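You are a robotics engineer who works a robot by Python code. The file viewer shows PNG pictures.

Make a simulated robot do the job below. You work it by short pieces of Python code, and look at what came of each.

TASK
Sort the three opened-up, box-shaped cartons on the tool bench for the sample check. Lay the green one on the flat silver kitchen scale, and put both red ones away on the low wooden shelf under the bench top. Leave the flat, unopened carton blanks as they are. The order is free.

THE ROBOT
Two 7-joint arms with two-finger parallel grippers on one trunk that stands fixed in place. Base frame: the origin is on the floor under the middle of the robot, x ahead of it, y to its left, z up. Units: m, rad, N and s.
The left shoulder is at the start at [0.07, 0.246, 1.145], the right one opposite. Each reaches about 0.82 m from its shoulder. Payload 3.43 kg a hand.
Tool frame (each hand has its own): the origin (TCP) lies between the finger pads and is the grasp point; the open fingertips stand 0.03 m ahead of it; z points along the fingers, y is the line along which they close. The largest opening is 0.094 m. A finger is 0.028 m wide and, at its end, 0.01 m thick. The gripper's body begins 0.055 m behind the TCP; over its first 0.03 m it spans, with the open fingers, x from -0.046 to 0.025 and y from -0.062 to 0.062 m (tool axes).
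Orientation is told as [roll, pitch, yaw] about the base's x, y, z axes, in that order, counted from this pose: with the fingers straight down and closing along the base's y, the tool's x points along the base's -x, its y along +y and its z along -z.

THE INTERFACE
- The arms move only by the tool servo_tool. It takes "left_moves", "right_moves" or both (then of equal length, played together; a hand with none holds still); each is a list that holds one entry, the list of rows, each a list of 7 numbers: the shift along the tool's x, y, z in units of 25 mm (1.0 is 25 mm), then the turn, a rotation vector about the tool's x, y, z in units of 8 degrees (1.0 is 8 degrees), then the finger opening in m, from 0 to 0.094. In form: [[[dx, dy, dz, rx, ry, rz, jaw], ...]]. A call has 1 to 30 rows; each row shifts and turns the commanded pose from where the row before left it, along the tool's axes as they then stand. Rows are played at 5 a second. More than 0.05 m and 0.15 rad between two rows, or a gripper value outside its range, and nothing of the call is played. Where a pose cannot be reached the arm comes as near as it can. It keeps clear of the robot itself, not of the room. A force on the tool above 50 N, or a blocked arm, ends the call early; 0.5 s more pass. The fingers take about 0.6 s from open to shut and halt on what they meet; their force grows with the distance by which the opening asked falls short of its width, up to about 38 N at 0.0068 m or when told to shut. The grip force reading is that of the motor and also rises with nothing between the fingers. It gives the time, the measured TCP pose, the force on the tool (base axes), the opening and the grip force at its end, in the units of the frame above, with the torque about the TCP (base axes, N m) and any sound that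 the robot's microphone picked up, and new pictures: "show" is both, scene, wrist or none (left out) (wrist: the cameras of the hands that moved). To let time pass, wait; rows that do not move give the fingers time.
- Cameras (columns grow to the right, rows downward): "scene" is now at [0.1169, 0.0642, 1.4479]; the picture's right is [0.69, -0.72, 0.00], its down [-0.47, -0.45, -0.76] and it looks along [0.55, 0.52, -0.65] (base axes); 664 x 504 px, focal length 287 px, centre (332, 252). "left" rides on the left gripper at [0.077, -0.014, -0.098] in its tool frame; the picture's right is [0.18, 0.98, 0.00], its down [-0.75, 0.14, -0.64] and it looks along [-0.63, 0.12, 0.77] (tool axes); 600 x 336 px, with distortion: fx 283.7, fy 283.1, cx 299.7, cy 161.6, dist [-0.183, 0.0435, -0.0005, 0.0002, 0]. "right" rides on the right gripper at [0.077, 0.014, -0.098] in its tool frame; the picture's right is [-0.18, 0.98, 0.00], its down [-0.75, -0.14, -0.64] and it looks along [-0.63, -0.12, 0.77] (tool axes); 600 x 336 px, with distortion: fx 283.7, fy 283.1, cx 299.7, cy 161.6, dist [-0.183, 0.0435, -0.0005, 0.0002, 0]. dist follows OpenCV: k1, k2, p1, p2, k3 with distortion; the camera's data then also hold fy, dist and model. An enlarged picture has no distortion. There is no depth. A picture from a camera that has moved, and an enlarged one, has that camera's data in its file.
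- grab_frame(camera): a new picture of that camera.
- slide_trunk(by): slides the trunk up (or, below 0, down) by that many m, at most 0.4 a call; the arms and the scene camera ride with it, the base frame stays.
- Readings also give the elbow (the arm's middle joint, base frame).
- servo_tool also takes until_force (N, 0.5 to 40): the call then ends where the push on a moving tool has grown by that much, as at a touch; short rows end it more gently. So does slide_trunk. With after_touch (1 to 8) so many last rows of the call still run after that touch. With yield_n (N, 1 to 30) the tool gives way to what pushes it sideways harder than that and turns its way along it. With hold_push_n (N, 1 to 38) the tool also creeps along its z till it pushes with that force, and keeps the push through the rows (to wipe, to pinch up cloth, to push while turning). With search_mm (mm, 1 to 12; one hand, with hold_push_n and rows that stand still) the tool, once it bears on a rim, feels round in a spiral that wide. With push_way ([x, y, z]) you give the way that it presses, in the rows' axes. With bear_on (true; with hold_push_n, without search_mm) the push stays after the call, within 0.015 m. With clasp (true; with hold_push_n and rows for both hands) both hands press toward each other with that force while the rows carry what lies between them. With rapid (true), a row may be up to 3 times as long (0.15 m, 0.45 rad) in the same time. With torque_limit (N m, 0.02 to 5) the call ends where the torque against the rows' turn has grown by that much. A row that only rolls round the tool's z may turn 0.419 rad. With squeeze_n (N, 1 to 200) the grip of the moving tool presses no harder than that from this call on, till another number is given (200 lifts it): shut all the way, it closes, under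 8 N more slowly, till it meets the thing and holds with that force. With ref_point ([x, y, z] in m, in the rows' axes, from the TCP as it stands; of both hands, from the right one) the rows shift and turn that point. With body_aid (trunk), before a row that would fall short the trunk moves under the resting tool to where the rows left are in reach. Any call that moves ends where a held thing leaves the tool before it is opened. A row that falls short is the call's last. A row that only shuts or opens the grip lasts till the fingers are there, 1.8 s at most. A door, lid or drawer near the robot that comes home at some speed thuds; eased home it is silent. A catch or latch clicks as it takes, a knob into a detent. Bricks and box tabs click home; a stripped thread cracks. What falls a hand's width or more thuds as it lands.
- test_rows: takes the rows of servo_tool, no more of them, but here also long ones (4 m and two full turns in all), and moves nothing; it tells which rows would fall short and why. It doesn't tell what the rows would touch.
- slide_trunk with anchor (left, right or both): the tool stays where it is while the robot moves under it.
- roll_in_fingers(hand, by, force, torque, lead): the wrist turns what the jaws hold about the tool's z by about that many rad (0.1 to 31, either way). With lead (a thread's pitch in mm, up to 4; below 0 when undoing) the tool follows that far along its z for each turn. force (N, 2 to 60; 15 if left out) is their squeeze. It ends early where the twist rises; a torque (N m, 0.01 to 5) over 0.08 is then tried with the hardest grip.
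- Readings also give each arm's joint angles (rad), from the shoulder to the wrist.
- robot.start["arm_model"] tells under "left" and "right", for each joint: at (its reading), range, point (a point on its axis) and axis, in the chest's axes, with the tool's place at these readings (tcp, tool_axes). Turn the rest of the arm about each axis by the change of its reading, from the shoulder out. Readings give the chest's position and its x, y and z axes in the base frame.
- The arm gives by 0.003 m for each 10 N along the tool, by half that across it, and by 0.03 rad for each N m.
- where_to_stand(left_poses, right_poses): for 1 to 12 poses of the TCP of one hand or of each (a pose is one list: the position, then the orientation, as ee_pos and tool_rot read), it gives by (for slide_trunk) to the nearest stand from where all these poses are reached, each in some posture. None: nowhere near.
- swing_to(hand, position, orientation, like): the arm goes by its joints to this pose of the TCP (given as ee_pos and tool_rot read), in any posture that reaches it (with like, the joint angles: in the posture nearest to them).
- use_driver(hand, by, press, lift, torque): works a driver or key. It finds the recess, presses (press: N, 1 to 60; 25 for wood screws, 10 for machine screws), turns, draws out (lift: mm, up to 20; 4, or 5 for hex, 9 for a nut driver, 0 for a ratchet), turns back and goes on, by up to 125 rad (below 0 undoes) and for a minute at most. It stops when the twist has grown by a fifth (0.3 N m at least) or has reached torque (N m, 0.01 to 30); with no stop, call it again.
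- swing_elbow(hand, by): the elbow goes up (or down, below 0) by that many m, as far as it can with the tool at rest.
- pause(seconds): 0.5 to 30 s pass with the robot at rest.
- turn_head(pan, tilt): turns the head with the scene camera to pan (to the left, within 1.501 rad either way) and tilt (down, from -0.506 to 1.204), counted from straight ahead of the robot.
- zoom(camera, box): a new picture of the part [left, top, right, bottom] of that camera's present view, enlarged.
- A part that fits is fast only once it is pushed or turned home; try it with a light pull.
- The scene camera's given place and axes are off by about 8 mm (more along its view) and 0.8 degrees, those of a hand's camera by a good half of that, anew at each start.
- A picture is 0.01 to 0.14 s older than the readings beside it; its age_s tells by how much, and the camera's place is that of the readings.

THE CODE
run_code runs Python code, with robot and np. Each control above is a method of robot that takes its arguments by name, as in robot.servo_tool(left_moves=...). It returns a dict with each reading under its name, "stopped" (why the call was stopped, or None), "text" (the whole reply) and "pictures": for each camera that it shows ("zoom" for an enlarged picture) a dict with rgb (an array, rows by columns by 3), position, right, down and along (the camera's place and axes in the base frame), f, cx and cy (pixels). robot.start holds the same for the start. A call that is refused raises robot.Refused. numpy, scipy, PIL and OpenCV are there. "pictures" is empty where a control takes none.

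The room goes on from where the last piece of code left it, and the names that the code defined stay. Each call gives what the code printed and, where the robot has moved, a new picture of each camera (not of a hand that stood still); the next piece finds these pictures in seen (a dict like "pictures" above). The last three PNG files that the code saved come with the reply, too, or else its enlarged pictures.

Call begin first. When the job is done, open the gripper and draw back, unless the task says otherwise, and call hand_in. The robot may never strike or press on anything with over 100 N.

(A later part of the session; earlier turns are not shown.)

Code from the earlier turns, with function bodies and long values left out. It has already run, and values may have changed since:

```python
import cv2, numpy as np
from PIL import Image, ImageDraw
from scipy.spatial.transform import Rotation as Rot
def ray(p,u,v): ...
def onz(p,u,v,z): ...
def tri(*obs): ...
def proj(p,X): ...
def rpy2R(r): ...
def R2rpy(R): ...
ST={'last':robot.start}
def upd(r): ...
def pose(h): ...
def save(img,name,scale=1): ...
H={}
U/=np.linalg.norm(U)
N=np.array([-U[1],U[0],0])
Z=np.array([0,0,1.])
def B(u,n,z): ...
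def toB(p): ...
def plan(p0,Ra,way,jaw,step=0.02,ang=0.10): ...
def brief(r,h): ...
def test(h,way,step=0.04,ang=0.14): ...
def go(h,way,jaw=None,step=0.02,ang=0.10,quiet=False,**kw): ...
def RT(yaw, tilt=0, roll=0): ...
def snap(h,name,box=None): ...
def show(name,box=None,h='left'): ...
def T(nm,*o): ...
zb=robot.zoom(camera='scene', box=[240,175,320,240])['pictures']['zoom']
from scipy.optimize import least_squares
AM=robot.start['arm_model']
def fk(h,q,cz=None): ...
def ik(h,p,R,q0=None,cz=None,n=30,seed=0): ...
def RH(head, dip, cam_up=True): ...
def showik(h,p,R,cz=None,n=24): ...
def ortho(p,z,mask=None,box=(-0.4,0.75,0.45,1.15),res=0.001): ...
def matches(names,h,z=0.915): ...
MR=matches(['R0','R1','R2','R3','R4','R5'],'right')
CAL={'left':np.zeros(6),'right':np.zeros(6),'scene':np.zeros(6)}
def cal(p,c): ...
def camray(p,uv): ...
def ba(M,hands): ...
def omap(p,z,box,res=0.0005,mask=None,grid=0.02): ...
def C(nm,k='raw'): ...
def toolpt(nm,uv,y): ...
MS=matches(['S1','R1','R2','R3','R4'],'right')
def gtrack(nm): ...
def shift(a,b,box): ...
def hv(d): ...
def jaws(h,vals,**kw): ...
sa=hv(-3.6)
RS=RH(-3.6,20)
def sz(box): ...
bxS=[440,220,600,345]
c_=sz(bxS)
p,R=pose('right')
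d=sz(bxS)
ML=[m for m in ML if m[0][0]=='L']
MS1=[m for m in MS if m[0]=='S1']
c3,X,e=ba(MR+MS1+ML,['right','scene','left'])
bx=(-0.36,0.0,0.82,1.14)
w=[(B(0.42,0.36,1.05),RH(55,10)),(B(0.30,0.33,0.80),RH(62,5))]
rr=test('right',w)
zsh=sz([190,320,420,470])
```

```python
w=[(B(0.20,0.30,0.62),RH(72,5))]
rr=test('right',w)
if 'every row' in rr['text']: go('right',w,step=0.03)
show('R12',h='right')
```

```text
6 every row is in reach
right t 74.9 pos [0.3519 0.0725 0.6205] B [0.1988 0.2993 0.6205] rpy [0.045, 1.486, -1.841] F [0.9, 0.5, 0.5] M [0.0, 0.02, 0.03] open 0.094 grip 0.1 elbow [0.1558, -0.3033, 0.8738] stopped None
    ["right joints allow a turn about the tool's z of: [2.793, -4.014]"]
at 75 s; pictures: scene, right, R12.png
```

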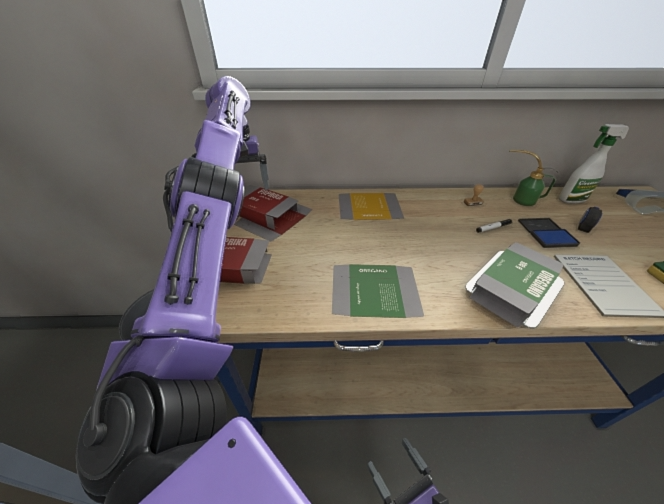

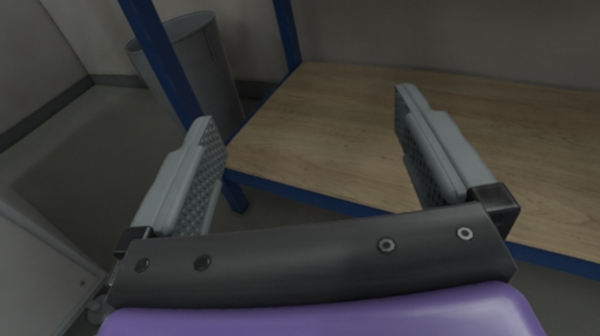

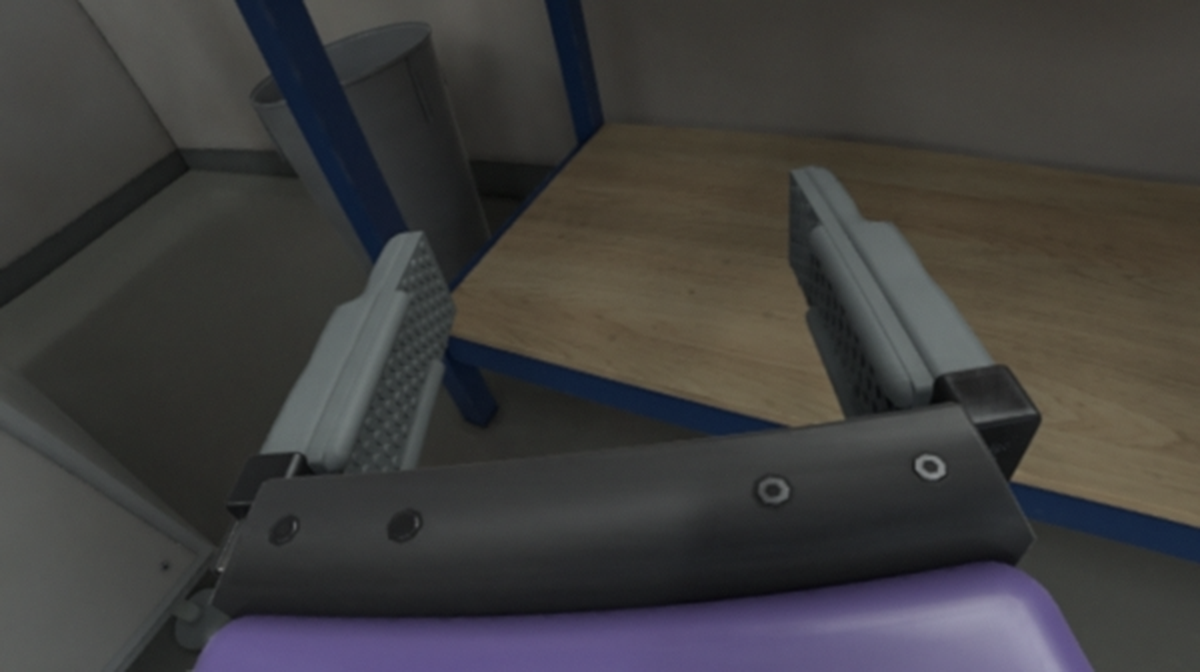

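```python
R11,R12,S2=C('R11'),C('R12'),C('S2');zs_=cal(zsh,'scene')
T('shelf back-left',(R11,498/2,231/2),(R12,604/2,124/2))
for z in (0.24,0.26,0.28,0.30):
    print(z,[np.round(toB(onz(p,*uv,z))[:2],3) for p,uv in ((zs_,(181,314)),(zs_,(660,304)),(R12,(460/2,338/2)),(R12,(780/2,424/2)),(R12,(1190/2,519/2)),(R11,(1100/2,560/2)))])
def onn(p,u,v,n):
    o,d=ray(p,u,v);return toB(o+d*(n-o@N)/(d@N))
print('drawer bottom',[onn(R11,u/2,v/2,0.52) for u,v in ((190,172),(700,133),(1100,140))])
print('leg',onn(R11,190/2,172/2,0.53),onz(R12,487/2,427/2,0)@U,onz(R12,487/2,427/2,0)@N)
T('handle',(R11,325/2,88/2),(zs_,424,115))
print('trolley wheel',onz(R12,190/2,640/2,0),toB(onz(R12,190/2,640/2,0)))
hb=cal(H['b'],'scene');hc=cal(H['c'],'scene')
for z in (0.1,0.2,0.5,0.8,0.9):
    print(z,onz(hb,243,360,z),onz(hb,228,365,z),onz(hb,30,202,z))
```

```text
shelf back-left [-0.2553  1.0905  0.2378] [0.0001 0.0001]
0.24 [array([-0.243,  0.544]), array([0.402, 0.541]), array([-0.19 ,  0.539]), array([0.2  , 0.539]), array([0.555, 0.545]), array([0.707, 0.544])]
0.26 [array([-0.238,  0.537]), array([0.396, 0.534]), array([-0.171,  0.526]), array([0.202, 0.525]), array([0.542, 0.531]), array([0.696, 0.535])]
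0.28 [array([-0.234,  0.53 ]), array([0.39 , 0.527]), array([-0.152,  0.512]), array([0.204, 0.512]), array([0.529, 0.517]), array([0.684, 0.526])]
0.3 [array([-0.229,  0.523]), array([0.384, 0.52 ]), array([-0.133,  0.499]), array([0.207, 0.498]), array([0.516, 0.504]), array([0.673, 0.517])]
drawer bottom [array([-0.1285,  0.52  ,  0.7439]), array([0.2874, 0.52  , 0.7439]), array([0.4808, 0.52  , 0.7441])]
leg [-0.1459  0.53    0.7386] -0.250533774058091 0.5495656335430191
handle [0.0716 0.5082 0.7943] [0.0016 0.0016]
trolley wheel [-0.306   0.3751  0.    ] [-0.4814  0.0509  0.    ]
0.1 [-0.238  0.713  0.1  ] [-0.3062  0.7006  0.1   ] [-1.8842  2.2422  0.1   ]
0.2 [-0.215   0.6661  0.2   ] [-0.2782  0.6546  0.2   ] [-1.7388  2.0815  0.2   ]
0.5 [-0.1462  0.5253  0.5   ] [-0.1941  0.5166  0.5   ] [-1.3025  1.5995  0.5   ]
0.8 [-0.0773  0.3845  0.8   ] [-0.11    0.3786  0.8   ] [-0.8663  1.1174  0.8   ]
0.9 [-0.0544  0.3376  0.9   ] [-0.082   0.3326  0.9   ] [-0.7209  0.9567  0.9   ]
at 75 s; pictures: none, as the robot has not moved
```

```python
w=[(B(0.16,0.30,0.80),RH(100,0))]
rr=test('right',w)
if 'every row' in rr['text']: go('right',w,step=0.03)
show('R13',h='right')
r=upd(robot.turn_head(pan=1.5,tilt=0.6));H['d']=r['pictures']['scene']
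```

```text
5 every row is in reach
right t 76.8 pos [0.3272 0.1007 0.8008] B [0.1614 0.3019 0.8008] rpy [-0.467, 1.565, -1.858] F [0.2, -0.1, 0.2] M [-0.03, 0.01, 0.0] open 0.094 grip 0.0 elbow [0.2554, -0.3655, 0.9543] stopped None
    ["right joints allow a turn about the tool's z of: [2.443, -4.887]"]
at 78 s; pictures: scene, right, R13.png
```

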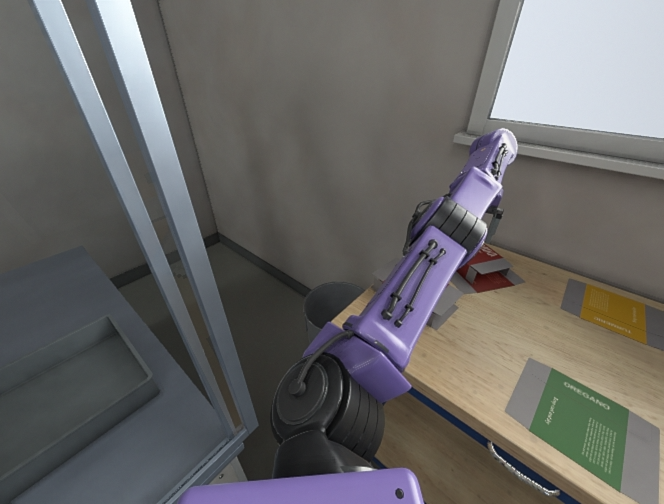

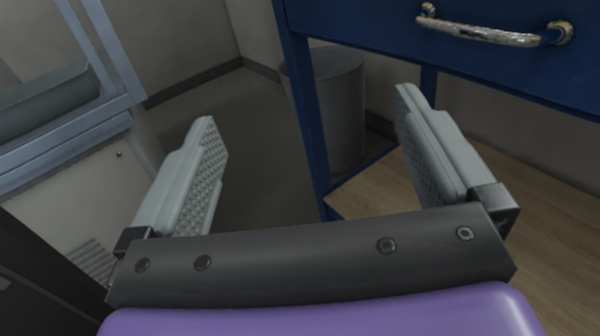

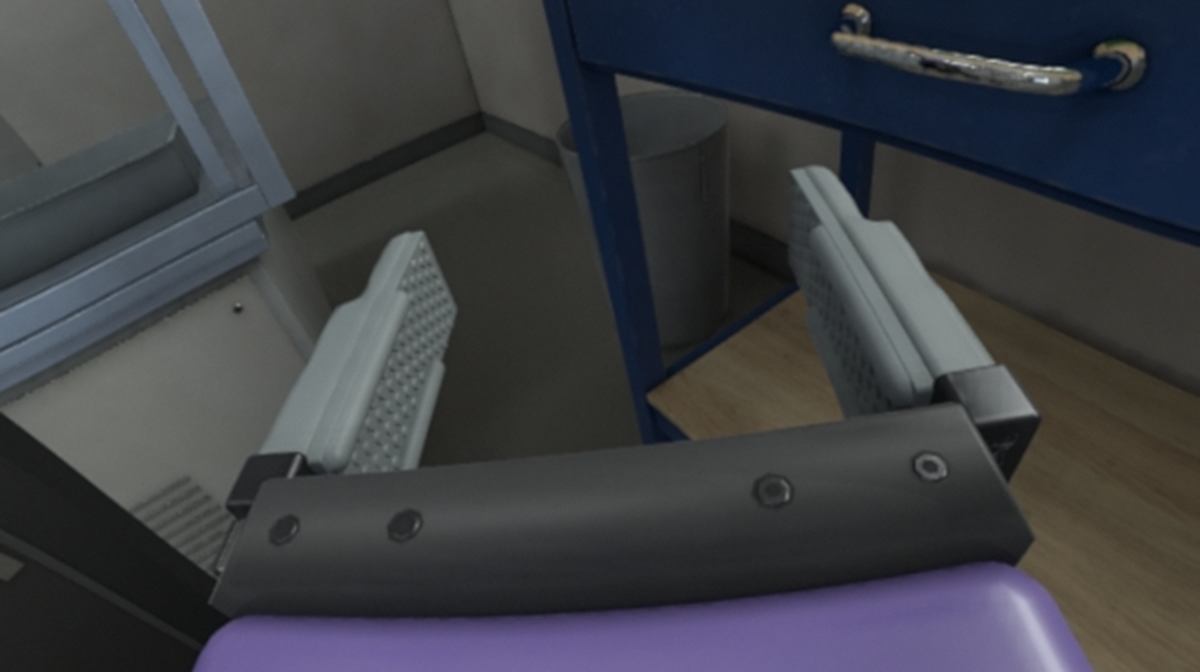

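```python
R13=C('R13');hd=cal(H['d'],'scene')
x=T('guard corner',(R13,295/2,195/2),(hd,258,425));print(x)
print('guard edge',onz(R13,0,345/2,x[2]),onz(hd,178,500,x[2]))
T('apron corner',(R13,582/2,60/2),(R11,152/2,175/2))
T('shelf corner',(R13,647/2,396/2),(zs_,180,315))
r=upd(robot.turn_head(pan=0.764,tilt=0.8))
aA=hv(129);eA=B(-0.172,0.638,0);RA=RH(129,20)
aB=hv(103.1);eB=B(-0.145,0.882,0);RB=RH(103.1,20)
print('cur',ST['last']['left_joint angles'])
print('A');sA=showik('left',eA-0.022*aA+Z*0.926,RA,n=40)
print('A pre');showik('left',eA-0.09*aA+Z*0.935,RA)
print('B');sB=showik('left',eB-0.022*aB+Z*0.926,RB)
```

```text
guard corner [-0.3851  0.2534  0.6786] [0.0002 0.0002]
[-0.095   0.4511  0.6786]
guard edge [-0.3272  0.2205  0.6786] [-0.2442  0.3116  0.6786]
apron corner [-0.3051  0.5813  0.7154] [0.0012 0.0012]
shelf corner [-0.2406  0.5401  0.2543] [0.0022 0.0022]
cur [2.129, 0.679, -0.86, 0.407, 1.098, -1.993, 0.67]
A
   [ 2.23  0.44 -0.19  1.74 -0.75 -1.72  0.14] margin 0.74 elbowB [-0.06  0.47  1.28]
   [ 2.23  0.45 -0.18  1.74 -0.76 -1.73  0.15] margin 0.74 elbowB [-0.06  0.47  1.28]
   [ 2.25  0.57 -0.1   1.74 -0.8  -1.88  0.24] margin 0.72 elbowB [-0.09  0.48  1.28]
   [ 2.26  0.72 -0.    1.74  0.92  2.06  2.1 ] margin 0.71 elbowB [-0.12  0.49  1.26]
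   [2.26 0.73 0.01 1.74 0.9  2.08 2.09] margin 0.71 elbowB [-0.13  0.49  1.26]
   [ 2.26  0.79  0.05  1.74 -0.83 -2.16  0.41] margin 0.70 elbowB [-0.14  0.49  1.25]
   [2.23 0.93 0.17 1.74 0.55 2.37 1.9 ] margin 0.50 elbowB [-0.17  0.5   1.23]
   [ 2.08  0.02 -0.48  1.74  1.96  1.29  2.19] margin 0.42 elbowB [0.05 0.42 1.27]
A pre
   [ 2.18  0.34 -0.07  1.66  1.39  1.86  2.14] margin 0.74 elbowB [-0.02  0.46  1.28]
   [2.17 0.57 0.12 1.66 1.03 2.14 2.05] margin 0.72 elbowB [-0.08  0.49  1.26]
   [ 2.17  0.58  0.13  1.66 -0.63 -2.15  0.4 ] margin 0.71 elbowB [-0.08  0.49  1.26]
   [ 2.18  0.29 -0.11  1.66 -0.55 -1.8   0.13] margin 0.69 elbowB [-0.01  0.46  1.28]
   [ 2.16  0.64  0.18  1.66 -0.63 -2.24  0.46] margin 0.63 elbowB [-0.09  0.49  1.25]
   [ 2.15  0.14 -0.22  1.66 -0.47 -1.65  0.  ] margin 0.54 elbowB [0.02 0.44 1.28]
   [2.13 0.73 0.28 1.66 0.72 2.39 1.91] margin 0.47 elbowB [-0.11  0.5   1.24]
   [ 2.11 -0.01 -0.34  1.66  1.91  1.51  2.11] margin 0.39 elbowB [0.06 0.41 1.27]
B
   [1.8  0.59 0.04 0.86 1.12 1.41 1.76] margin 0.83 elbowB [-0.07  0.51  1.17]
   [1.79 0.68 0.23 0.86 0.9  1.51 1.71] margin 0.83 elbowB [-0.09  0.51  1.17]
   [1.8  0.62 0.1  0.86 1.05 1.45 1.74] margin 0.83 elbowB [-0.07  0.51  1.17]
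   [1.79 0.67 0.21 0.86 0.92 1.5  1.72] margin 0.83 elbowB [-0.08  0.51  1.17]
   [1.62 0.88 0.81 0.86 0.34 1.75 1.52] margin 0.83 elbowB [-0.13  0.51  1.14]
   [1.53 0.93 1.03 0.86 0.16 1.81 1.45] margin 0.83 elbowB [-0.14  0.51  1.12]
   [ 1.77  0.73  0.34  0.86 -1.44 -1.57 -0.54] margin 0.83 elbowB [-0.1   0.51  1.16]
   [ 1.75  0.76  0.43  0.86 -1.5  -1.6  -0.54] margin 0.83 elbowB [-0.1   0.51  1.16]
at 80 s; pictures: scene
```

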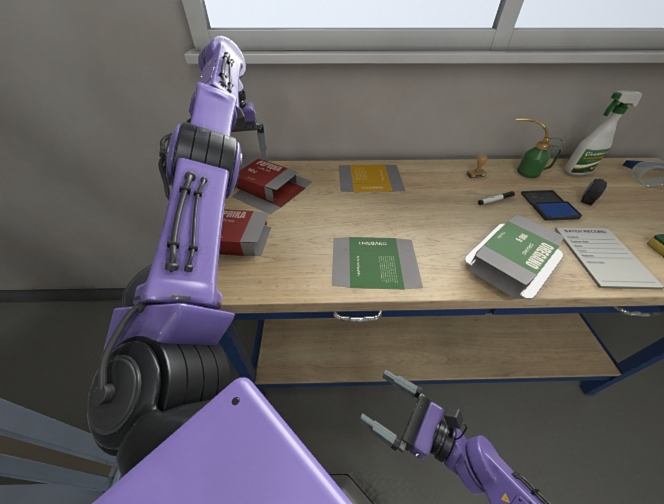

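```python
w=[(B(0.35,0.28,0.85),RH(55,10)),(B(0.62,0.18,1.02),RH(10,20))]
rr=test('right',w)
if 'every row' in rr['text']: go('right',w,step=0.035)
q=np.array(ST['last']['left_joint angles'])
pt,Rt=B(-0.06,0.68,1.14),RH(115,25)
print(q)
sol=ik('left',pt,Rt,n=40)
rg=np.array(AM['left']['range'])
for s in sorted(sol,key=lambda s:np.abs(s-q).sum())[:12]:
    P=np.array([toB(fk('left',q+(s-q)*t)[0]) for t in np.linspace(0,1,11)])
    print(np.round(s,2),np.round(toB(fk('left',s)[2][3]),2),'minz',P[:,2].min().round(3),'u',P[:,0].min().round(2),P[:,0].max().round(2),'n',P[:,1].max().round(2))
```

```text
15 every row is in reach
right t 84.1 pos [ 0.5653 -0.3103  1.0179] B [0.6199 0.1777 1.0179] rpy [-0.003, 1.221, -2.971] F [0.2, -0.5, 0.4] M [0.0, -0.03, -0.02] open 0.094 grip 0.1 elbow [0.1146, -0.5305, 1.1199] stopped None
    ["right joints allow a turn about the tool's z of: [2.094, -4.014]"]
   pos err [-0.0017 -0.0016 -0.0021]
[ 2.128  0.677 -0.867  0.407  1.107 -1.993  0.668]
[ 2.69  0.32 -0.1   1.68 -0.66 -1.96 -0.26] [-0.09  0.39  1.38] minz 1.07 u -0.17 -0.06 n 0.83
[ 2.7   0.5   0.04  1.68 -0.68 -2.2  -0.09] [-0.12  0.42  1.36] minz 1.055 u -0.18 -0.06 n 0.83
[ 2.68  0.64  0.16  1.68 -0.67 -2.42  0.06] [-0.15  0.43  1.34] minz 1.042 u -0.19 -0.06 n 0.83
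[ 2.69  0.59  0.11  1.68 -0.68 -2.33 -0.  ] [-0.14  0.43  1.35] minz 1.047 u -0.18 -0.06 n 0.83
[ 2.64  0.77  0.28  1.68 -0.59 -2.67  0.25] [-0.17  0.45  1.32] minz 1.03 u -0.19 -0.06 n 0.83
[ 2.61  0.83  0.36  1.68 -0.48 -2.86  0.41] [-0.18  0.46  1.31] minz 1.025 u -0.19 -0.06 n 0.83
[ 2.61  0.83  0.36  1.68 -0.48 -2.86  0.41] [-0.18  0.46  1.31] minz 1.025 u -0.19 -0.06 n 0.83
[ 2.61  0.83  0.36  1.68 -0.48 -2.86  0.41] [-0.18  0.46  1.31] minz 1.025 u -0.19 -0.06 n 0.83
[ 2.69  0.3  -0.11  1.68  1.22  1.95  1.6 ] [-0.08  0.39  1.38] minz 1.098 u -0.17 -0.03 n 0.96
[ 2.37 -0.4  -0.77  1.68  2.36  1.27  1.44] [0.09 0.3  1.33] minz 1.098 u -0.17 0.07 n 0.94
[ 2.37 -0.4  -0.77  1.68  2.36  1.27  1.44] [0.09 0.3  1.33] minz 1.098 u -0.17 0.07 n 0.94
[ 2.37 -0.4  -0.77  1.68  2.36  1.27  1.44] [0.09 0.3  1.33] minz 1.098 u -0.17 0.07 n 0.94
at 84 s; pictures: scene, right
```

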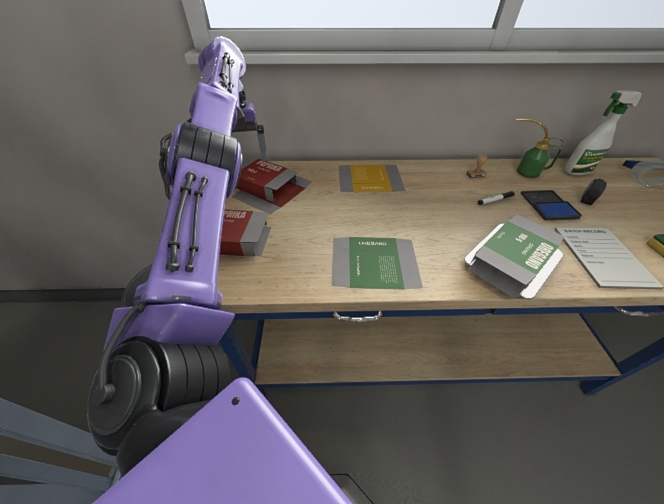

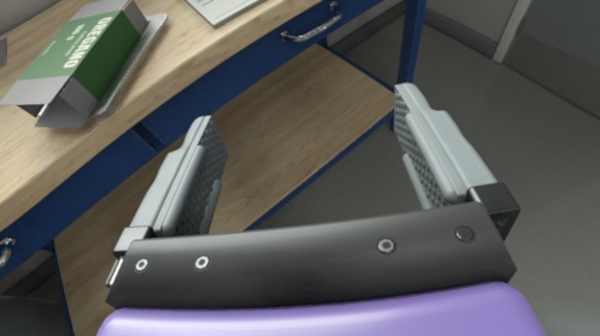

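```python
def sim(h,q0,way,verbose=True):
    rg=np.array(AM[h]['range']);mid=rg.mean(1);half=(rg[:,1]-rg[:,0])/2
    q=q0.copy();p,R=way[0][0],way[0][1];cz=way[0][2]
    for w in way:
        rv=Rot.from_matrix(R.T@w[1]).as_rotvec();n=max(1,int(max(np.linalg.norm(w[0]-p)/0.03,np.linalg.norm(rv)/0.12,abs(w[2]-cz)/0.05)))
        worst=0
        for i in range(1,n+1):
            pi=p+(w[0]-p)*i/n;Ri=R@Rot.from_rotvec(rv*i/n).as_matrix();ci=cz+(w[2]-cz)*i/n;s=q.copy()
            def f(x):
                a,b,_=fk(h,x,ci);return np.r_[(a-pi)*5,Rot.from_matrix(b.T@Ri).as_rotvec(),0.02*(x-s),0.015*((x-mid)/half)**3]
            r=least_squares(f,np.clip(s,rg[:,0]+1e-4,rg[:,1]-1e-4),bounds=(rg[:,0],rg[:,1]),max_nfev=30);q=r.x;worst=max(worst,np.linalg.norm(r.fun[:6]))
        p,R,cz=w;pts=fk(h,q,cz)[2]
        print(np.round(toB(p),2),'q',np.round(q,2),'elb',np.round(toB(pts[3]),2),'wr',np.round(toB(pts[5]),2),'err %.3f'%worst)
    return q
c0=1.1447
way=[(eA-0.022*aA+Z*0.926,RA,c0),(eA-0.022*aA+Z*1.03,RA,c0),(B(0.05,0.60,1.03),RH(60,20),c0),(B(0.25,0.44,1.02),RH(-15,20),c0),(B(0.27,0.33,0.98),RH(-40,20),c0),(B(0.20,0.33,0.62),RH(-30,20),c0),(B(0.08,0.45,0.58),RH(45,20),c0),(B(0.08,0.45,0.33),RH(45,20),c0-0.35),(B(0.0,0.66,0.28),RH(45,20),c0-0.35)]
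sim('left',np.array([2.23,0.44,-0.19,1.74,-0.75,-1.72,0.14]),way);print()
sim('left',np.array([2.26,0.5,-0.15,1.74,1.3,1.8,2.1]),way)
```

```text
[-0.15  0.64  0.93] q [ 2.23  0.42 -0.2   1.74 -0.75 -1.71  0.12] elb [-0.05  0.47  1.28] wr [0.03 0.62 0.99] err 0.000
[-0.15  0.64  1.03] q [ 2.52  0.29 -0.32  1.85 -0.65 -1.75 -0.04] elb [-0.06  0.42  1.35] wr [0.03 0.62 1.09] err 0.000
[0.05 0.6  1.03] q [ 2.68  0.32  0.12  2.33 -1.56 -1.6  -0.03] elb [-0.08  0.39  1.38] wr [0.1  0.43 1.09] err 0.000
[0.25 0.44 1.02] q [ 2.41  0.77  0.52  2.49 -2.71 -1.18 -0.67] elb [-0.14  0.47  1.29] wr [0.1  0.35 1.09] err 0.034
[0.27 0.33 0.98] q [ 1.12  1.07  1.6   2.51 -2.86 -0.92 -1.64] elb [-0.19  0.5   1.07] wr [0.09 0.32 1.05] err 0.011
[0.2  0.33 0.62] q [-0.26  0.54  2.47  1.62 -2.86  0.04 -3.  ] elb [-0.25  0.29  0.89] wr [0.03 0.32 0.71] err 0.217
[0.08 0.45 0.58] q [ 0.23 -0.    2.57  0.03 -2.54  1.26 -3.  ] elb [-0.05  0.28  0.87] wr [-0.01  0.33  0.54] err 0.843
[0.08 0.45 0.33] q [ 0.26  0.01  2.57  0.03 -2.65  1.48 -3.  ] elb [-0.04  0.28  0.52] wr [-0.    0.34  0.19] err 1.118
[-0.    0.66  0.28] q [ 0.43  0.31  2.57  0.03 -2.47  0.95 -3.  ] elb [-0.07  0.37  0.55] wr [-0.07  0.54  0.26] err 1.052

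[-0.15  0.64  0.93] q [ 2.24  0.49 -0.16  1.74  1.26  1.78  2.21] elb [-0.07  0.47  1.28] wr [0.03 0.62 0.99] err 0.000
[-0.15  0.64  1.03] q [ 2.53  0.34 -0.29  1.85  1.34  1.81  2.01] elb [-0.07  0.42  1.35] wr [0.03 0.62 1.09] err 0.000
[0.05 0.6  1.03] q [2.68 0.33 0.13 2.33 0.62 1.61 2.15] elb [-0.08  0.39  1.38] wr [0.1  0.43 1.09] err 0.000
[0.25 0.44 1.02] q [ 2.33  0.85  0.59  2.49 -0.21  1.19  1.73] elb [-0.15  0.49  1.27] wr [0.1  0.35 1.08] err 0.034
[0.27 0.33 0.98] q [ 2.05  0.82  0.72  2.51 -0.47  0.97  1.74] elb [-0.12  0.5   1.22] wr [0.09 0.32 1.04] err 0.004
[0.2  0.33 0.62] q [ 0.9   0.5   0.75  1.55 -1.37  1.38  2.03] elb [-0.07  0.44  0.96] wr [0.03 0.28 0.68] err 0.000
[0.08 0.45 0.58] q [ 0.51  0.45  1.31  1.25 -1.04  2.1   1.81] elb [-0.11  0.38  0.9 ] wr [0.08 0.27 0.64] err 0.000
[0.08 0.45 0.33] q [ 0.52  0.69  1.45  1.73 -1.33  2.4   1.4 ] elb [-0.15  0.42  0.58] wr [0.08 0.27 0.39] err 0.000
[-0.    0.66  0.28] q [ 0.57  0.88  1.52  1.3  -0.84  1.5   2.02] elb [-0.19  0.45  0.62] wr [-0.    0.48  0.34] err 0.000
at 84 s; pictures: none, as the robot has not moved
```

```python
w=[(B(-0.05,0.66,1.17),RT(55,10))]
rr=test('left',w)
if 'every row' in rr['text']: go('left',w,step=0.03)
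q=np.array(ST['last']['left_joint angles']);print(q)
pt,Rt=B(0.0,0.68,1.13),RH(100,25)
s=ik('left',pt,Rt,q0=np.array([2.6,0.35,-0.1,1.8,1.1,1.8,1.8]))[0]
P=np.array([toB(fk('left',q+(s-q)*t)[0]) for t in np.linspace(0,1,11)]);print(s,P)
```

```text
6 every row is in reach
left t 86.2 pos [0.4268 0.5032 1.1707] B [-0.0512  0.6578  1.1707] rpy [-0.005, -0.176, 0.96] F [-0.7, -0.1, -0.2] M [0.0, -0.01, -0.04] open 0.0939 grip 0.1 elbow [0.2212, 0.2009, 1.3903] stopped None
    ["left joints allow a turn about the tool's z of: [3.665, -1.396]"]
[ 2.639 -0.25  -1.012  1.688  0.995 -1.452  0.342]
[2.6769 0.283  0.0161 1.7373 1.1719 1.8239 1.6559] [[-0.0518  0.6569  1.1704]
 [-0.016   0.7034  1.1515]
 [ 0.0145  0.7429  1.1429]
 [ 0.0366  0.7743  1.1421]
 [ 0.0488  0.7962  1.1458]
 [ 0.0509  0.8075  1.1506]
 [ 0.0444  0.8071  1.1534]
 [ 0.0322  0.7941  1.1524]
 [ 0.0182  0.7682  1.1472]
 [ 0.0062  0.7298  1.1389]
 [-0.      0.68    1.13  ]]
at 86 s; pictures: scene, left
```

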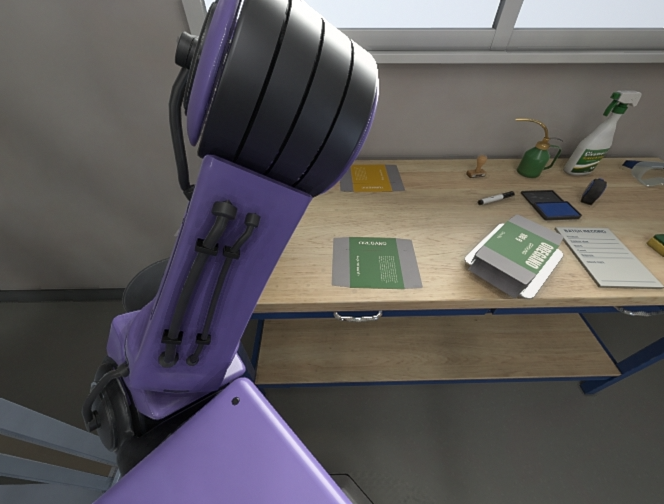

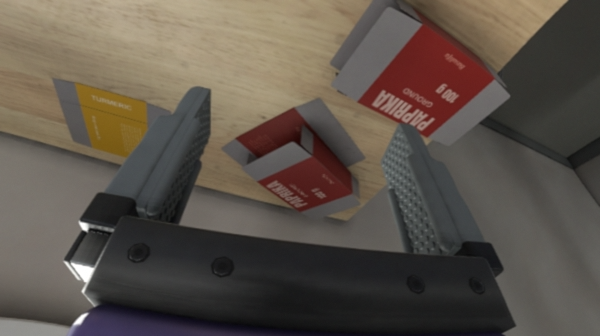

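```python
snap('left','L4')
z=robot.zoom(camera='left',box=[300,20,420,120])['pictures']['zoom'];save(z['rgb'],'a.png',1.5)
r=upd(robot.swing_to(hand='left',position=list(pt),orientation=list(R2rpy(Rt)),like=list(s)))
brief(r,'left');print(r['left_joint angles'])
show('L5')
```

```text
left t 90.7 pos [0.4787 0.4823 1.1305] B [0.0003 0.6795 1.1305] rpy [-0.006, 1.135, -1.401] F [-0.5, 1.0, -0.1] M [0.01, 0.01, 0.01] open 0.0939 grip 0.1 elbow [0.2199, 0.3281, 1.3815] stopped None
[2.677, 0.295, 0.026, 1.742, 1.155, 1.841, 1.653]
at 91 s; pictures: scene, left, a.png, L5.png
```

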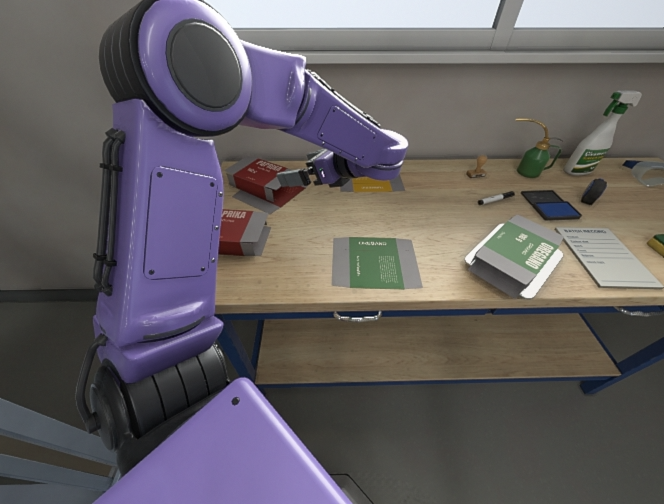

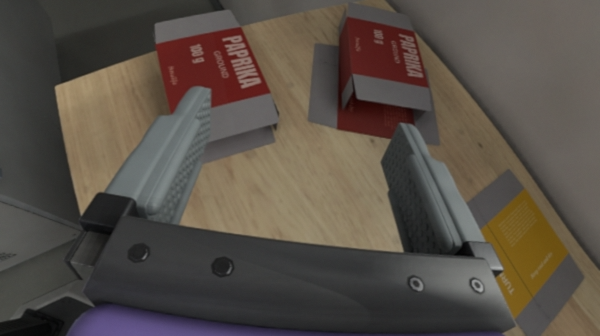

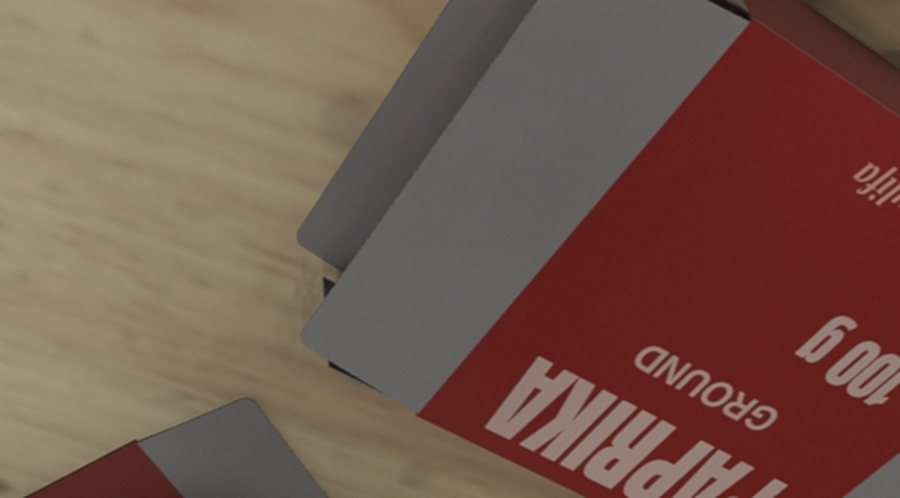

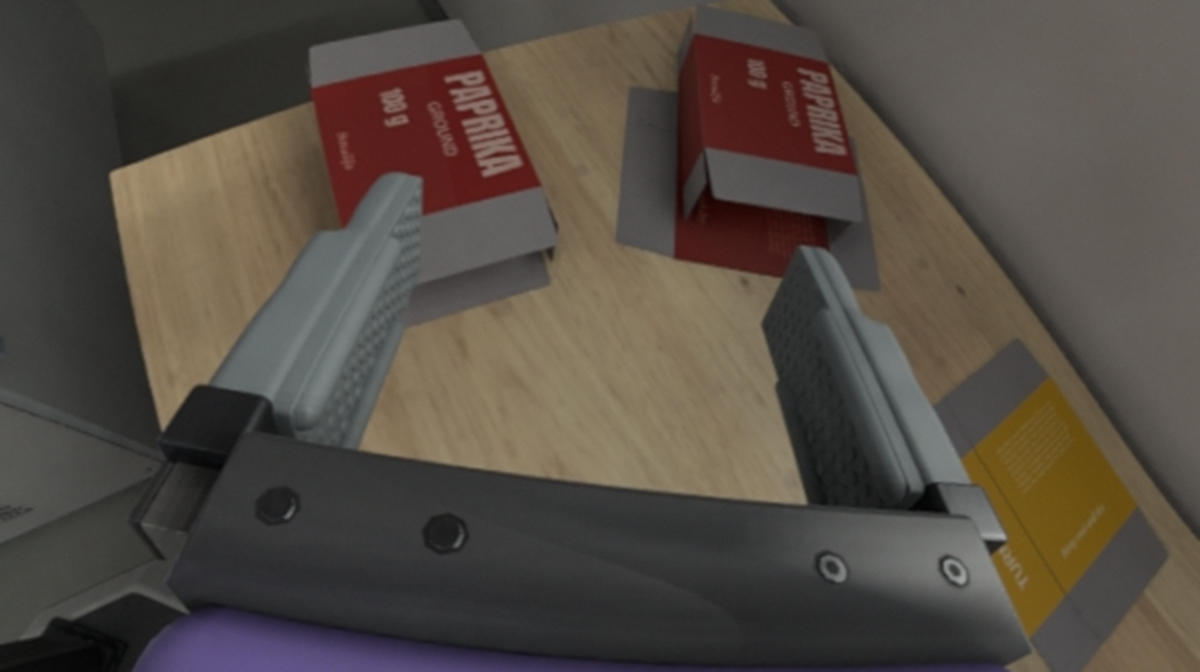

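```python
for nm,w in {'L6':(B(-0.06,0.85,1.04),RH(103,22)),'L7':(B(-0.10,0.68,1.04),RH(129,22))}.items():
    rr=test('left',[w])
    if 'every row' in rr['text']:
        go('left',[w],step=0.025);show(nm)
ML2=matches(['L0','L1','L2','L3','L4','L5','L6','L7'],'left')
c3,X,e=ba(MR+MS1+[m for m in ML if m[2][0]!='L']+ML2,['right','scene','left']);print(c3)
print(np.histogram(X[-len(ML2):,2],bins=np.arange(0.88,0.97,0.004))[0])
CAL['left']=c3[2]
bx=(-0.36,-0.06,0.60,0.82)
save(np.hstack([omap(C('L7'),0.948,bx,0.0005),omap(C('L4'),0.948,bx,0.0005)]),'a.png')
```

```text
6 every row is in reach
left t 93.0 pos [0.5576 0.6458 1.0379] B [-0.0588  0.8512  1.0379] rpy [0.003, 1.186, -1.341] F [0.0, 0.2, -0.7] M [-0.01, -0.01, 0.01] open 0.0939 grip 0.1 elbow [0.3054, 0.3832, 1.2468] stopped None
    ["left joints allow a turn about the tool's z of: [4.538, -1.571]"]
5 every row is in reach
left t 95.1 pos [0.4071 0.5535 1.0413] B [-0.1006  0.6797  1.0413] rpy [0.01, 1.188, -0.884] F [-0.1, -1.0, -0.7] M [-0.01, -0.02, -0.01] open 0.0939 grip 0.1 elbow [0.2598, 0.3726, 1.3284] stopped None
    ["left joints allow a turn about the tool's z of: [4.712, -1.222]"]
L0 L1 115; L0 L2 78; L0 L3 13; L0 L4 59; L0 L5 56; L0 L6 12; L0 L7 66; L1 L2 75; L1 L3 8; L1 L4 59; L1 L5 56; L1 L6 1; L1 L7 52; L2 L3 44; L2 L4 62; L2 L5 57; L2 L6 54; L2 L7 79; L3 L4 23; L3 L5 31; L3 L6 64; L3 L7 42; L4 L5 138; L4 L6 21; L4 L7 52; L5 L6 39; L5 L7 100; L6 L7 82; 
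med before 0.00206350525479085 after 0.0004417567145435983
[[-0.0006 -0.003   0.0018 -0.005  -0.0005 -0.0041]
 [ 0.0092 -0.001  -0.0097 -0.0096  0.0009 -0.0024]
 [-0.0021 -0.0045  0.002  -0.0018 -0.0002 -0.0139]]
[  2   7   6  23 194 158  16   9   4   6   5   3   5   6   7   5  24 686
 332  21   2   3]
at 95 s; pictures: scene, left, L6.png, L7.png, a.png
```

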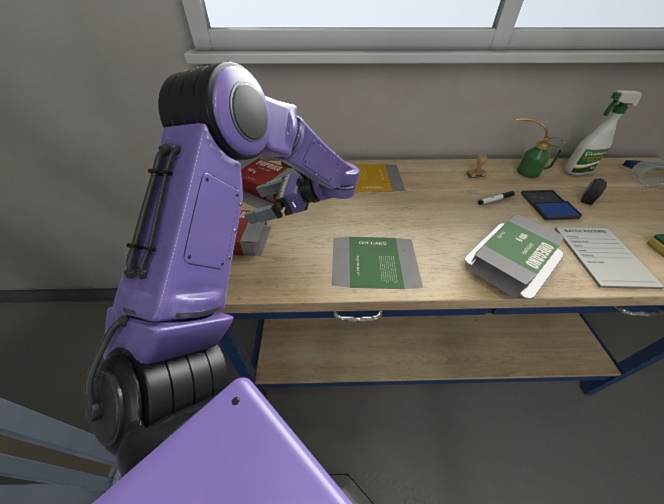

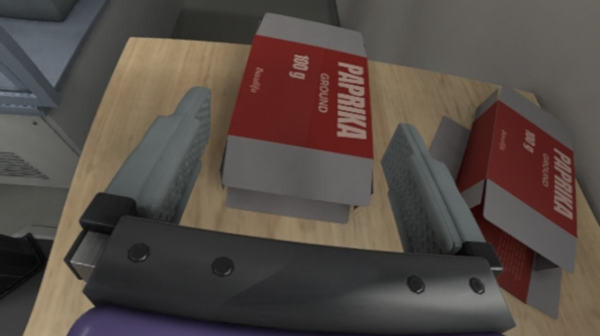

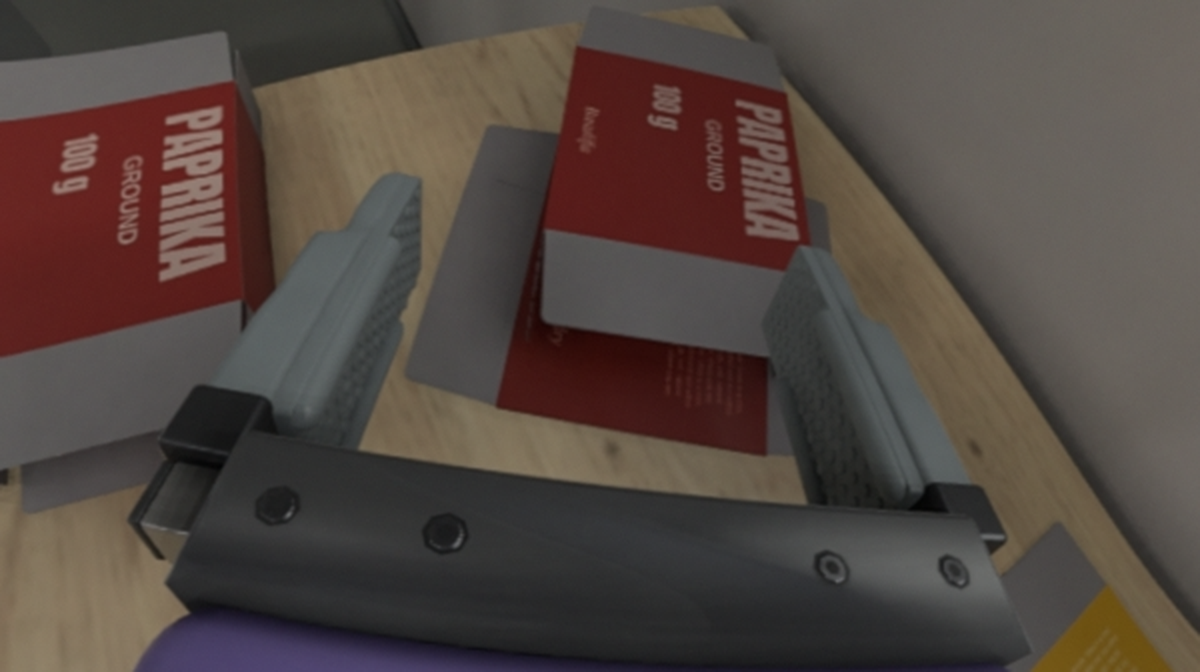

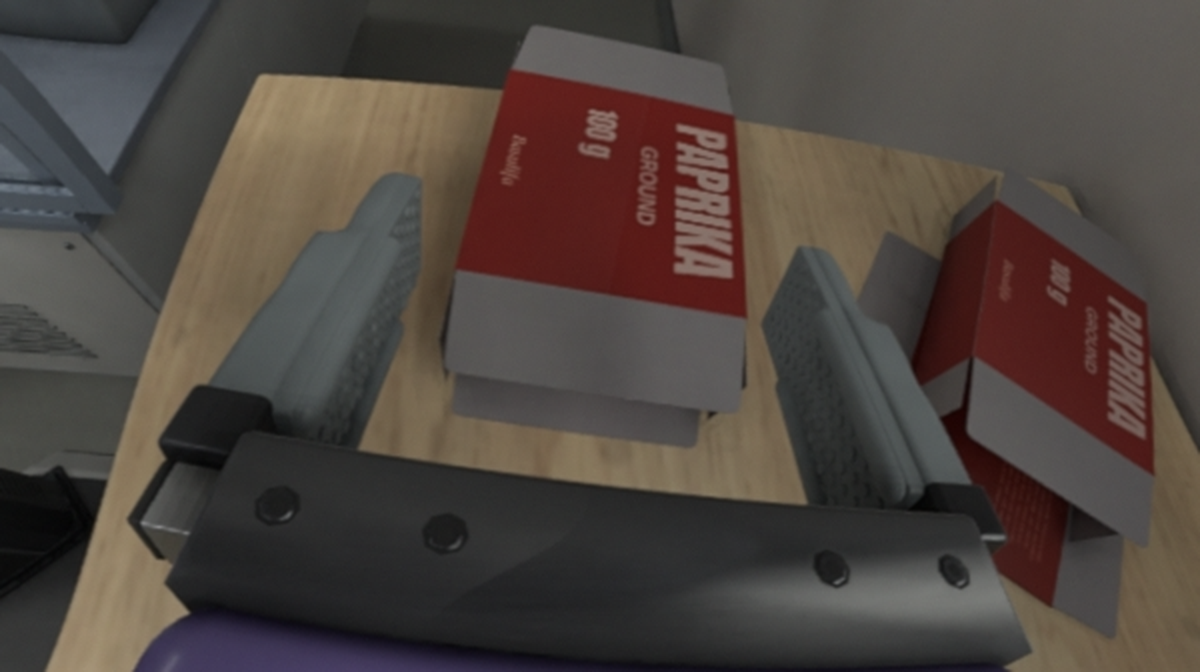

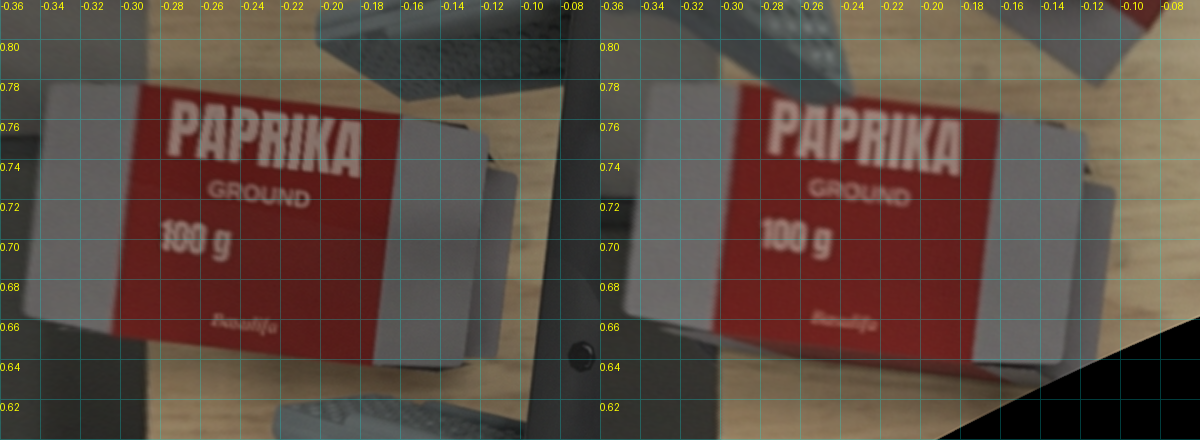

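```python
aA=hv(128.7);eA=B(-0.1735,0.638,0);RA=RH(128.7,20)
w=[(eA-0.10*aA+Z*1.0,RA),(eA-0.10*aA+Z*0.938,RA)]
rr=test('left',w)
if 'every row' in rr['text']: go('left',w,jaw=0.034,step=0.012)
go('left',[(eA-0.08*aA+Z*0.935,RA)],step=0.005,until_force=3)
def overlay(nm,pts,fn='o.png'):
    p=C(nm);im=Image.fromarray(p['rgb']).resize((1200,672),Image.LANCZOS);D=ImageDraw.Draw(im)
    for x,y in (proj(p,np.array(pts))+0.5)*2: D.ellipse([x-3,y-3,x+3,y+3],outline=(0,255,0))
    im.save(fn)
def cpts(e,a,zt=0.948):
    rgt=np.array([a[1],-a[0],0])
    return [e+Z*zt,e+rgt*0.124+Z*zt,e+a*0.13+Z*zt,e+a*0.13+rgt*0.124+Z*zt,e-a*0.043+rgt*0.004+Z*zt,e-a*0.043+rgt*0.12+Z*zt,e-a*0.043+rgt*0.004+Z*(zt-0.052),e-a*0.043+rgt*0.12+Z*(zt-0.052)]
snap('left','L8');overlay('L8',cpts(eA,aA))
```

```text
4 every row is in reach
left t 98.2 pos [0.3884 0.4956 0.9372] B [-0.0731  0.6254  0.9372] rpy [-0.02, 1.219, -0.912] F [0.3, -0.5, 0.4] M [0.06, 0.02, 0.02] open 0.0341 grip 0.1 elbow [0.3018, 0.3732, 1.2732] stopped None
    ["left joints allow a turn about the tool's z of: [5.061, -1.396]"]
left t 99.7 pos [0.3768 0.5119 0.9364] B [-0.0929  0.6288  0.9364] rpy [0.007, 1.221, -0.888] F [-0.7, 0.2, -0.3] M [0.02, 0.02, -0.02] open 0.0341 grip 0.1 elbow [0.2922, 0.3838, 1.2757] stopped None
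    ["left joints allow a turn about the tool's z of: [5.061, -1.396]"]
at 100 s; pictures: scene, left, o.png
```

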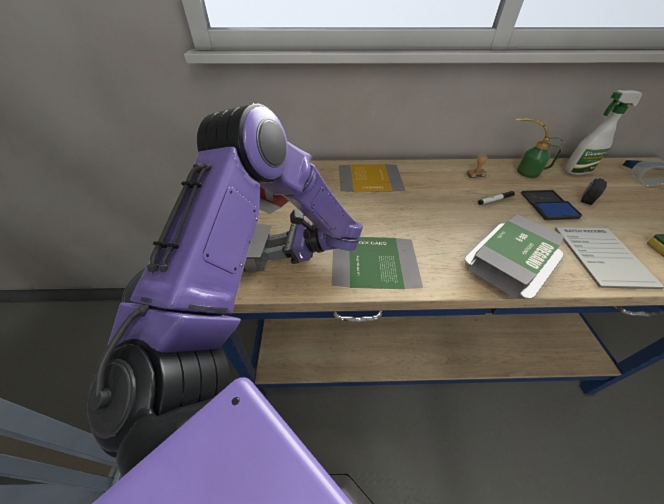

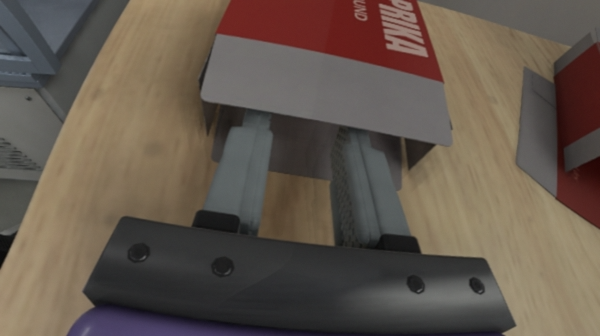

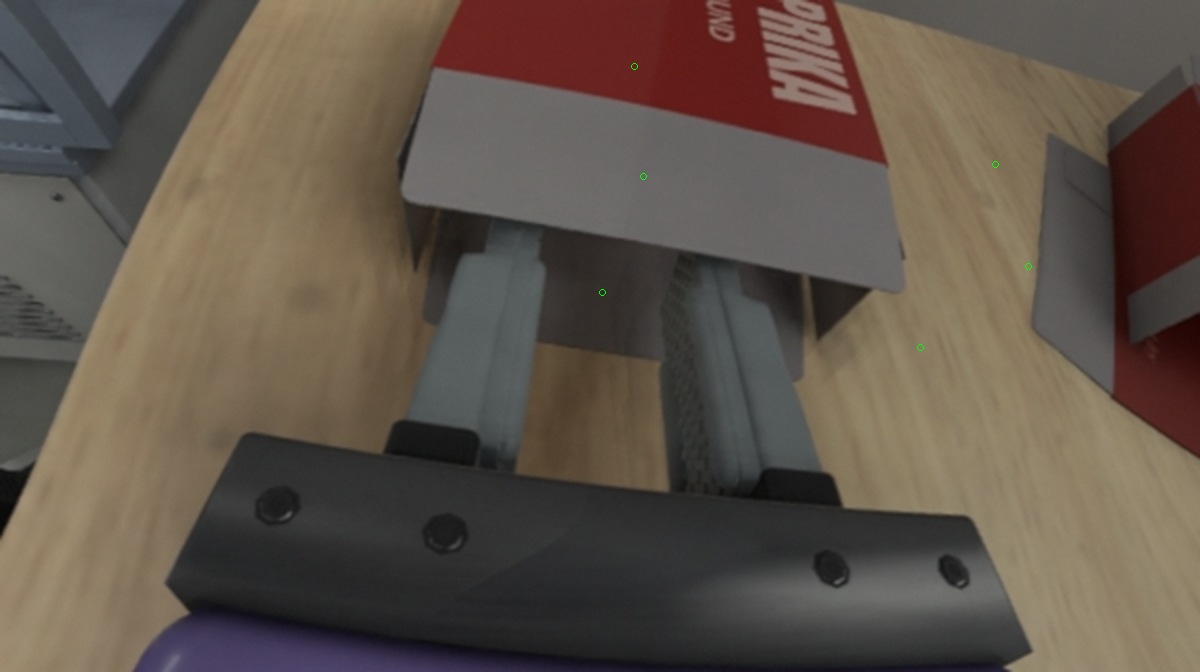

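```python
L8=C('L8')
for nm,uv,z in (('top NL',(432,68),0.948),('top NR',(886,165),0.948),('flap L',(401,200),0.948),('flap R',(906,292),0.948),('bot L',(422,322),0.897),('bot R',(801,381),0.897),('dustL',(417,270),0.90),('dustR',(818,340),0.90),('blank',(1033,329),0.897),('blank2',(1049,133),0.897)):
    print(nm,toB(onz(L8,uv[0]/2-.5,uv[1]/2-.5,z)))
L7=C('L7');print(toB(onz(L7,887/2,232/2,0.897)))
print(ST['last']['text'])
z=sz([225,195,345,290]);save(z['rgb'],'a.png',1.5)
import glob;print(sorted(glob.glob('*'))[-30:])
```

```text
top NL [-0.1628  0.5837  0.948 ]
top NR [-0.148   0.7114  0.948 ]
flap L [-0.117   0.5834  0.948 ]
flap R [-0.1036  0.7015  0.948 ]
bot L [-0.1158  0.5837  0.897 ]
bot R [-0.1022  0.699   0.897 ]
dustL [-0.1316  0.5806  0.9   ]
dustR [-0.1156  0.7067  0.9   ]
blank [-0.128   0.8158  0.897 ]
blank2 [-0.2666  0.9119  0.897 ]
[-0.2614  0.9071  0.897 ]
time: 99.7
left_ee_pos: [0.3768, 0.5119, 0.9364]
left_tool_rot: [0.007, 1.221, -0.888]
left_wrist_force: [-0.7, 0.2, -0.3]
left_moment: [0.02, 0.02, -0.02]
left_opening: 0.0341
left_finger_force: 0.1
left_joint angles: [2.211, 0.489, 0.012, 1.691, 1.178, 1.993, 2.119]
left_elbow: [0.2922, 0.3838, 1.2757]
right_ee_pos: [0.5665, -0.3086, 1.0183]
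right_tool_rot: [0.0, 1.219, -2.968]
right_wrist_force: [-0.3, -0.4, -0.4]
right_moment: [0.0, 0.02, 0.02]
right_opening: 0.094
right_finger_force: 0.0
right_joint angles: [0.667, 1.475, 2.3, 2.196, 0.18, 0.663, 1.007]
right_elbow: [0.1163, -0.5331, 1.1174]
left joints allow a turn about the tool's z of: [5.061, -1.396]
trunk travel left (down, up): [-0.727, 0.113]
chest position: [0.0002, -0.0004, 1.1457]
chest axes: [[1.0, 0.0, -0.0001], [0.0, 1.0, 0.0], [0.0001, 0.0, 1.0]]
head pan, tilt: [0.763, 0.798]
['L1z.png', 'L2.png', 'L3.png', 'L5.png', 'L6.png', 'L7.png', 'R1.png', 'R10.png', 'R11.png', 'R12.png', 'R13.png', 'R6.png', 'R7.png', 'R8.png', 'R9.png', 'a.png', 'b.png', 'c.png', 'h_a.png', 'h_b.png', 'h_c.png', 'm.png', 'now.json', 'o.png', 'pics', 'printed.txt', 'z.png']
at 100 s; pictures: a.png
```

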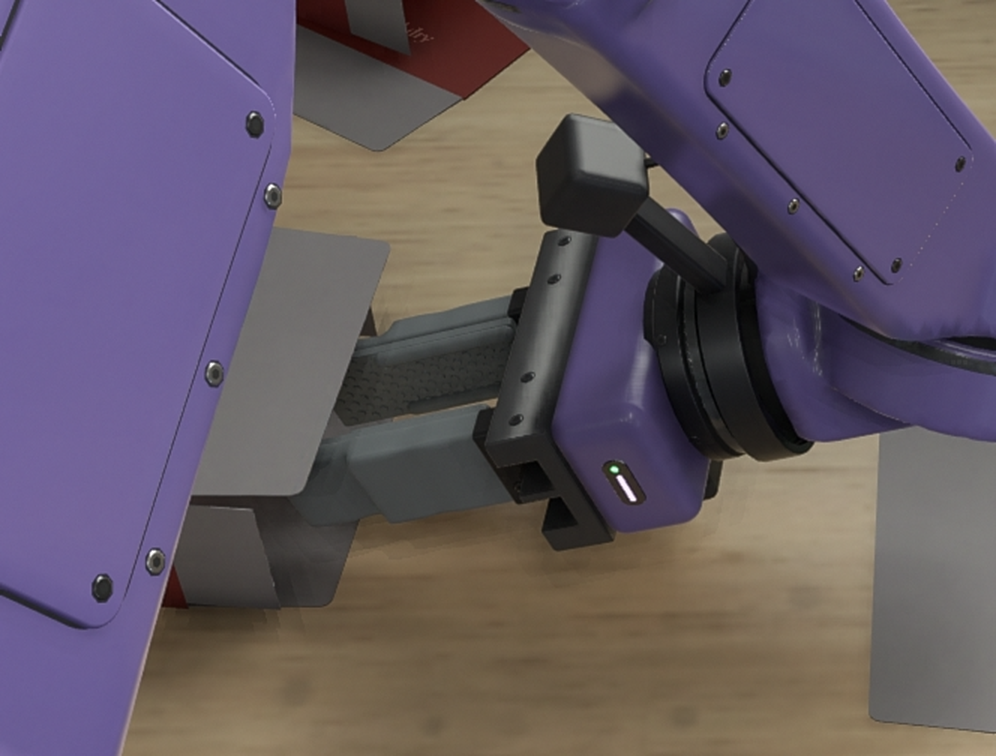

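```python
p,R=pose('left')
go('left',[(p-aA*0.035,RA)],step=0.007)
snap('left','L9')
eA=B(-0.1625,0.586,0)
go('left',[(eA-0.105*aA+Z*0.95,RA)],step=0.01)
snap('left','L10')
overlay('L9',cpts(eA,aA),'a.png');overlay('L10',cpts(eA,aA),'b.png')
```

```text
left t 101.3 pos [0.3981 0.486  0.9363] B [-0.0595  0.6254  0.9363] rpy [0.007, 1.221, -0.888] F [-0.2, -0.6, -1.4] M [0.01, 0.01, -0.01] open 0.0341 grip 0.0 elbow [0.3069, 0.3625, 1.2694] stopped None
    ["left joints allow a turn about the tool's z of: [5.061, -1.396]"]
left t 103.1 pos [0.3622 0.4492 0.9505] B [-0.0591  0.574   0.9505] rpy [0.006, 1.225, -0.887] F [0.0, 0.0, 0.4] M [0.02, 0.01, 0.03] open 0.0341 grip 0.1 elbow [0.2922, 0.3584, 1.2932] stopped None
    ["left joints allow a turn about the tool's z of: [5.236, -0.873]"]
at 103 s; pictures: scene, left, a.png, b.png
```

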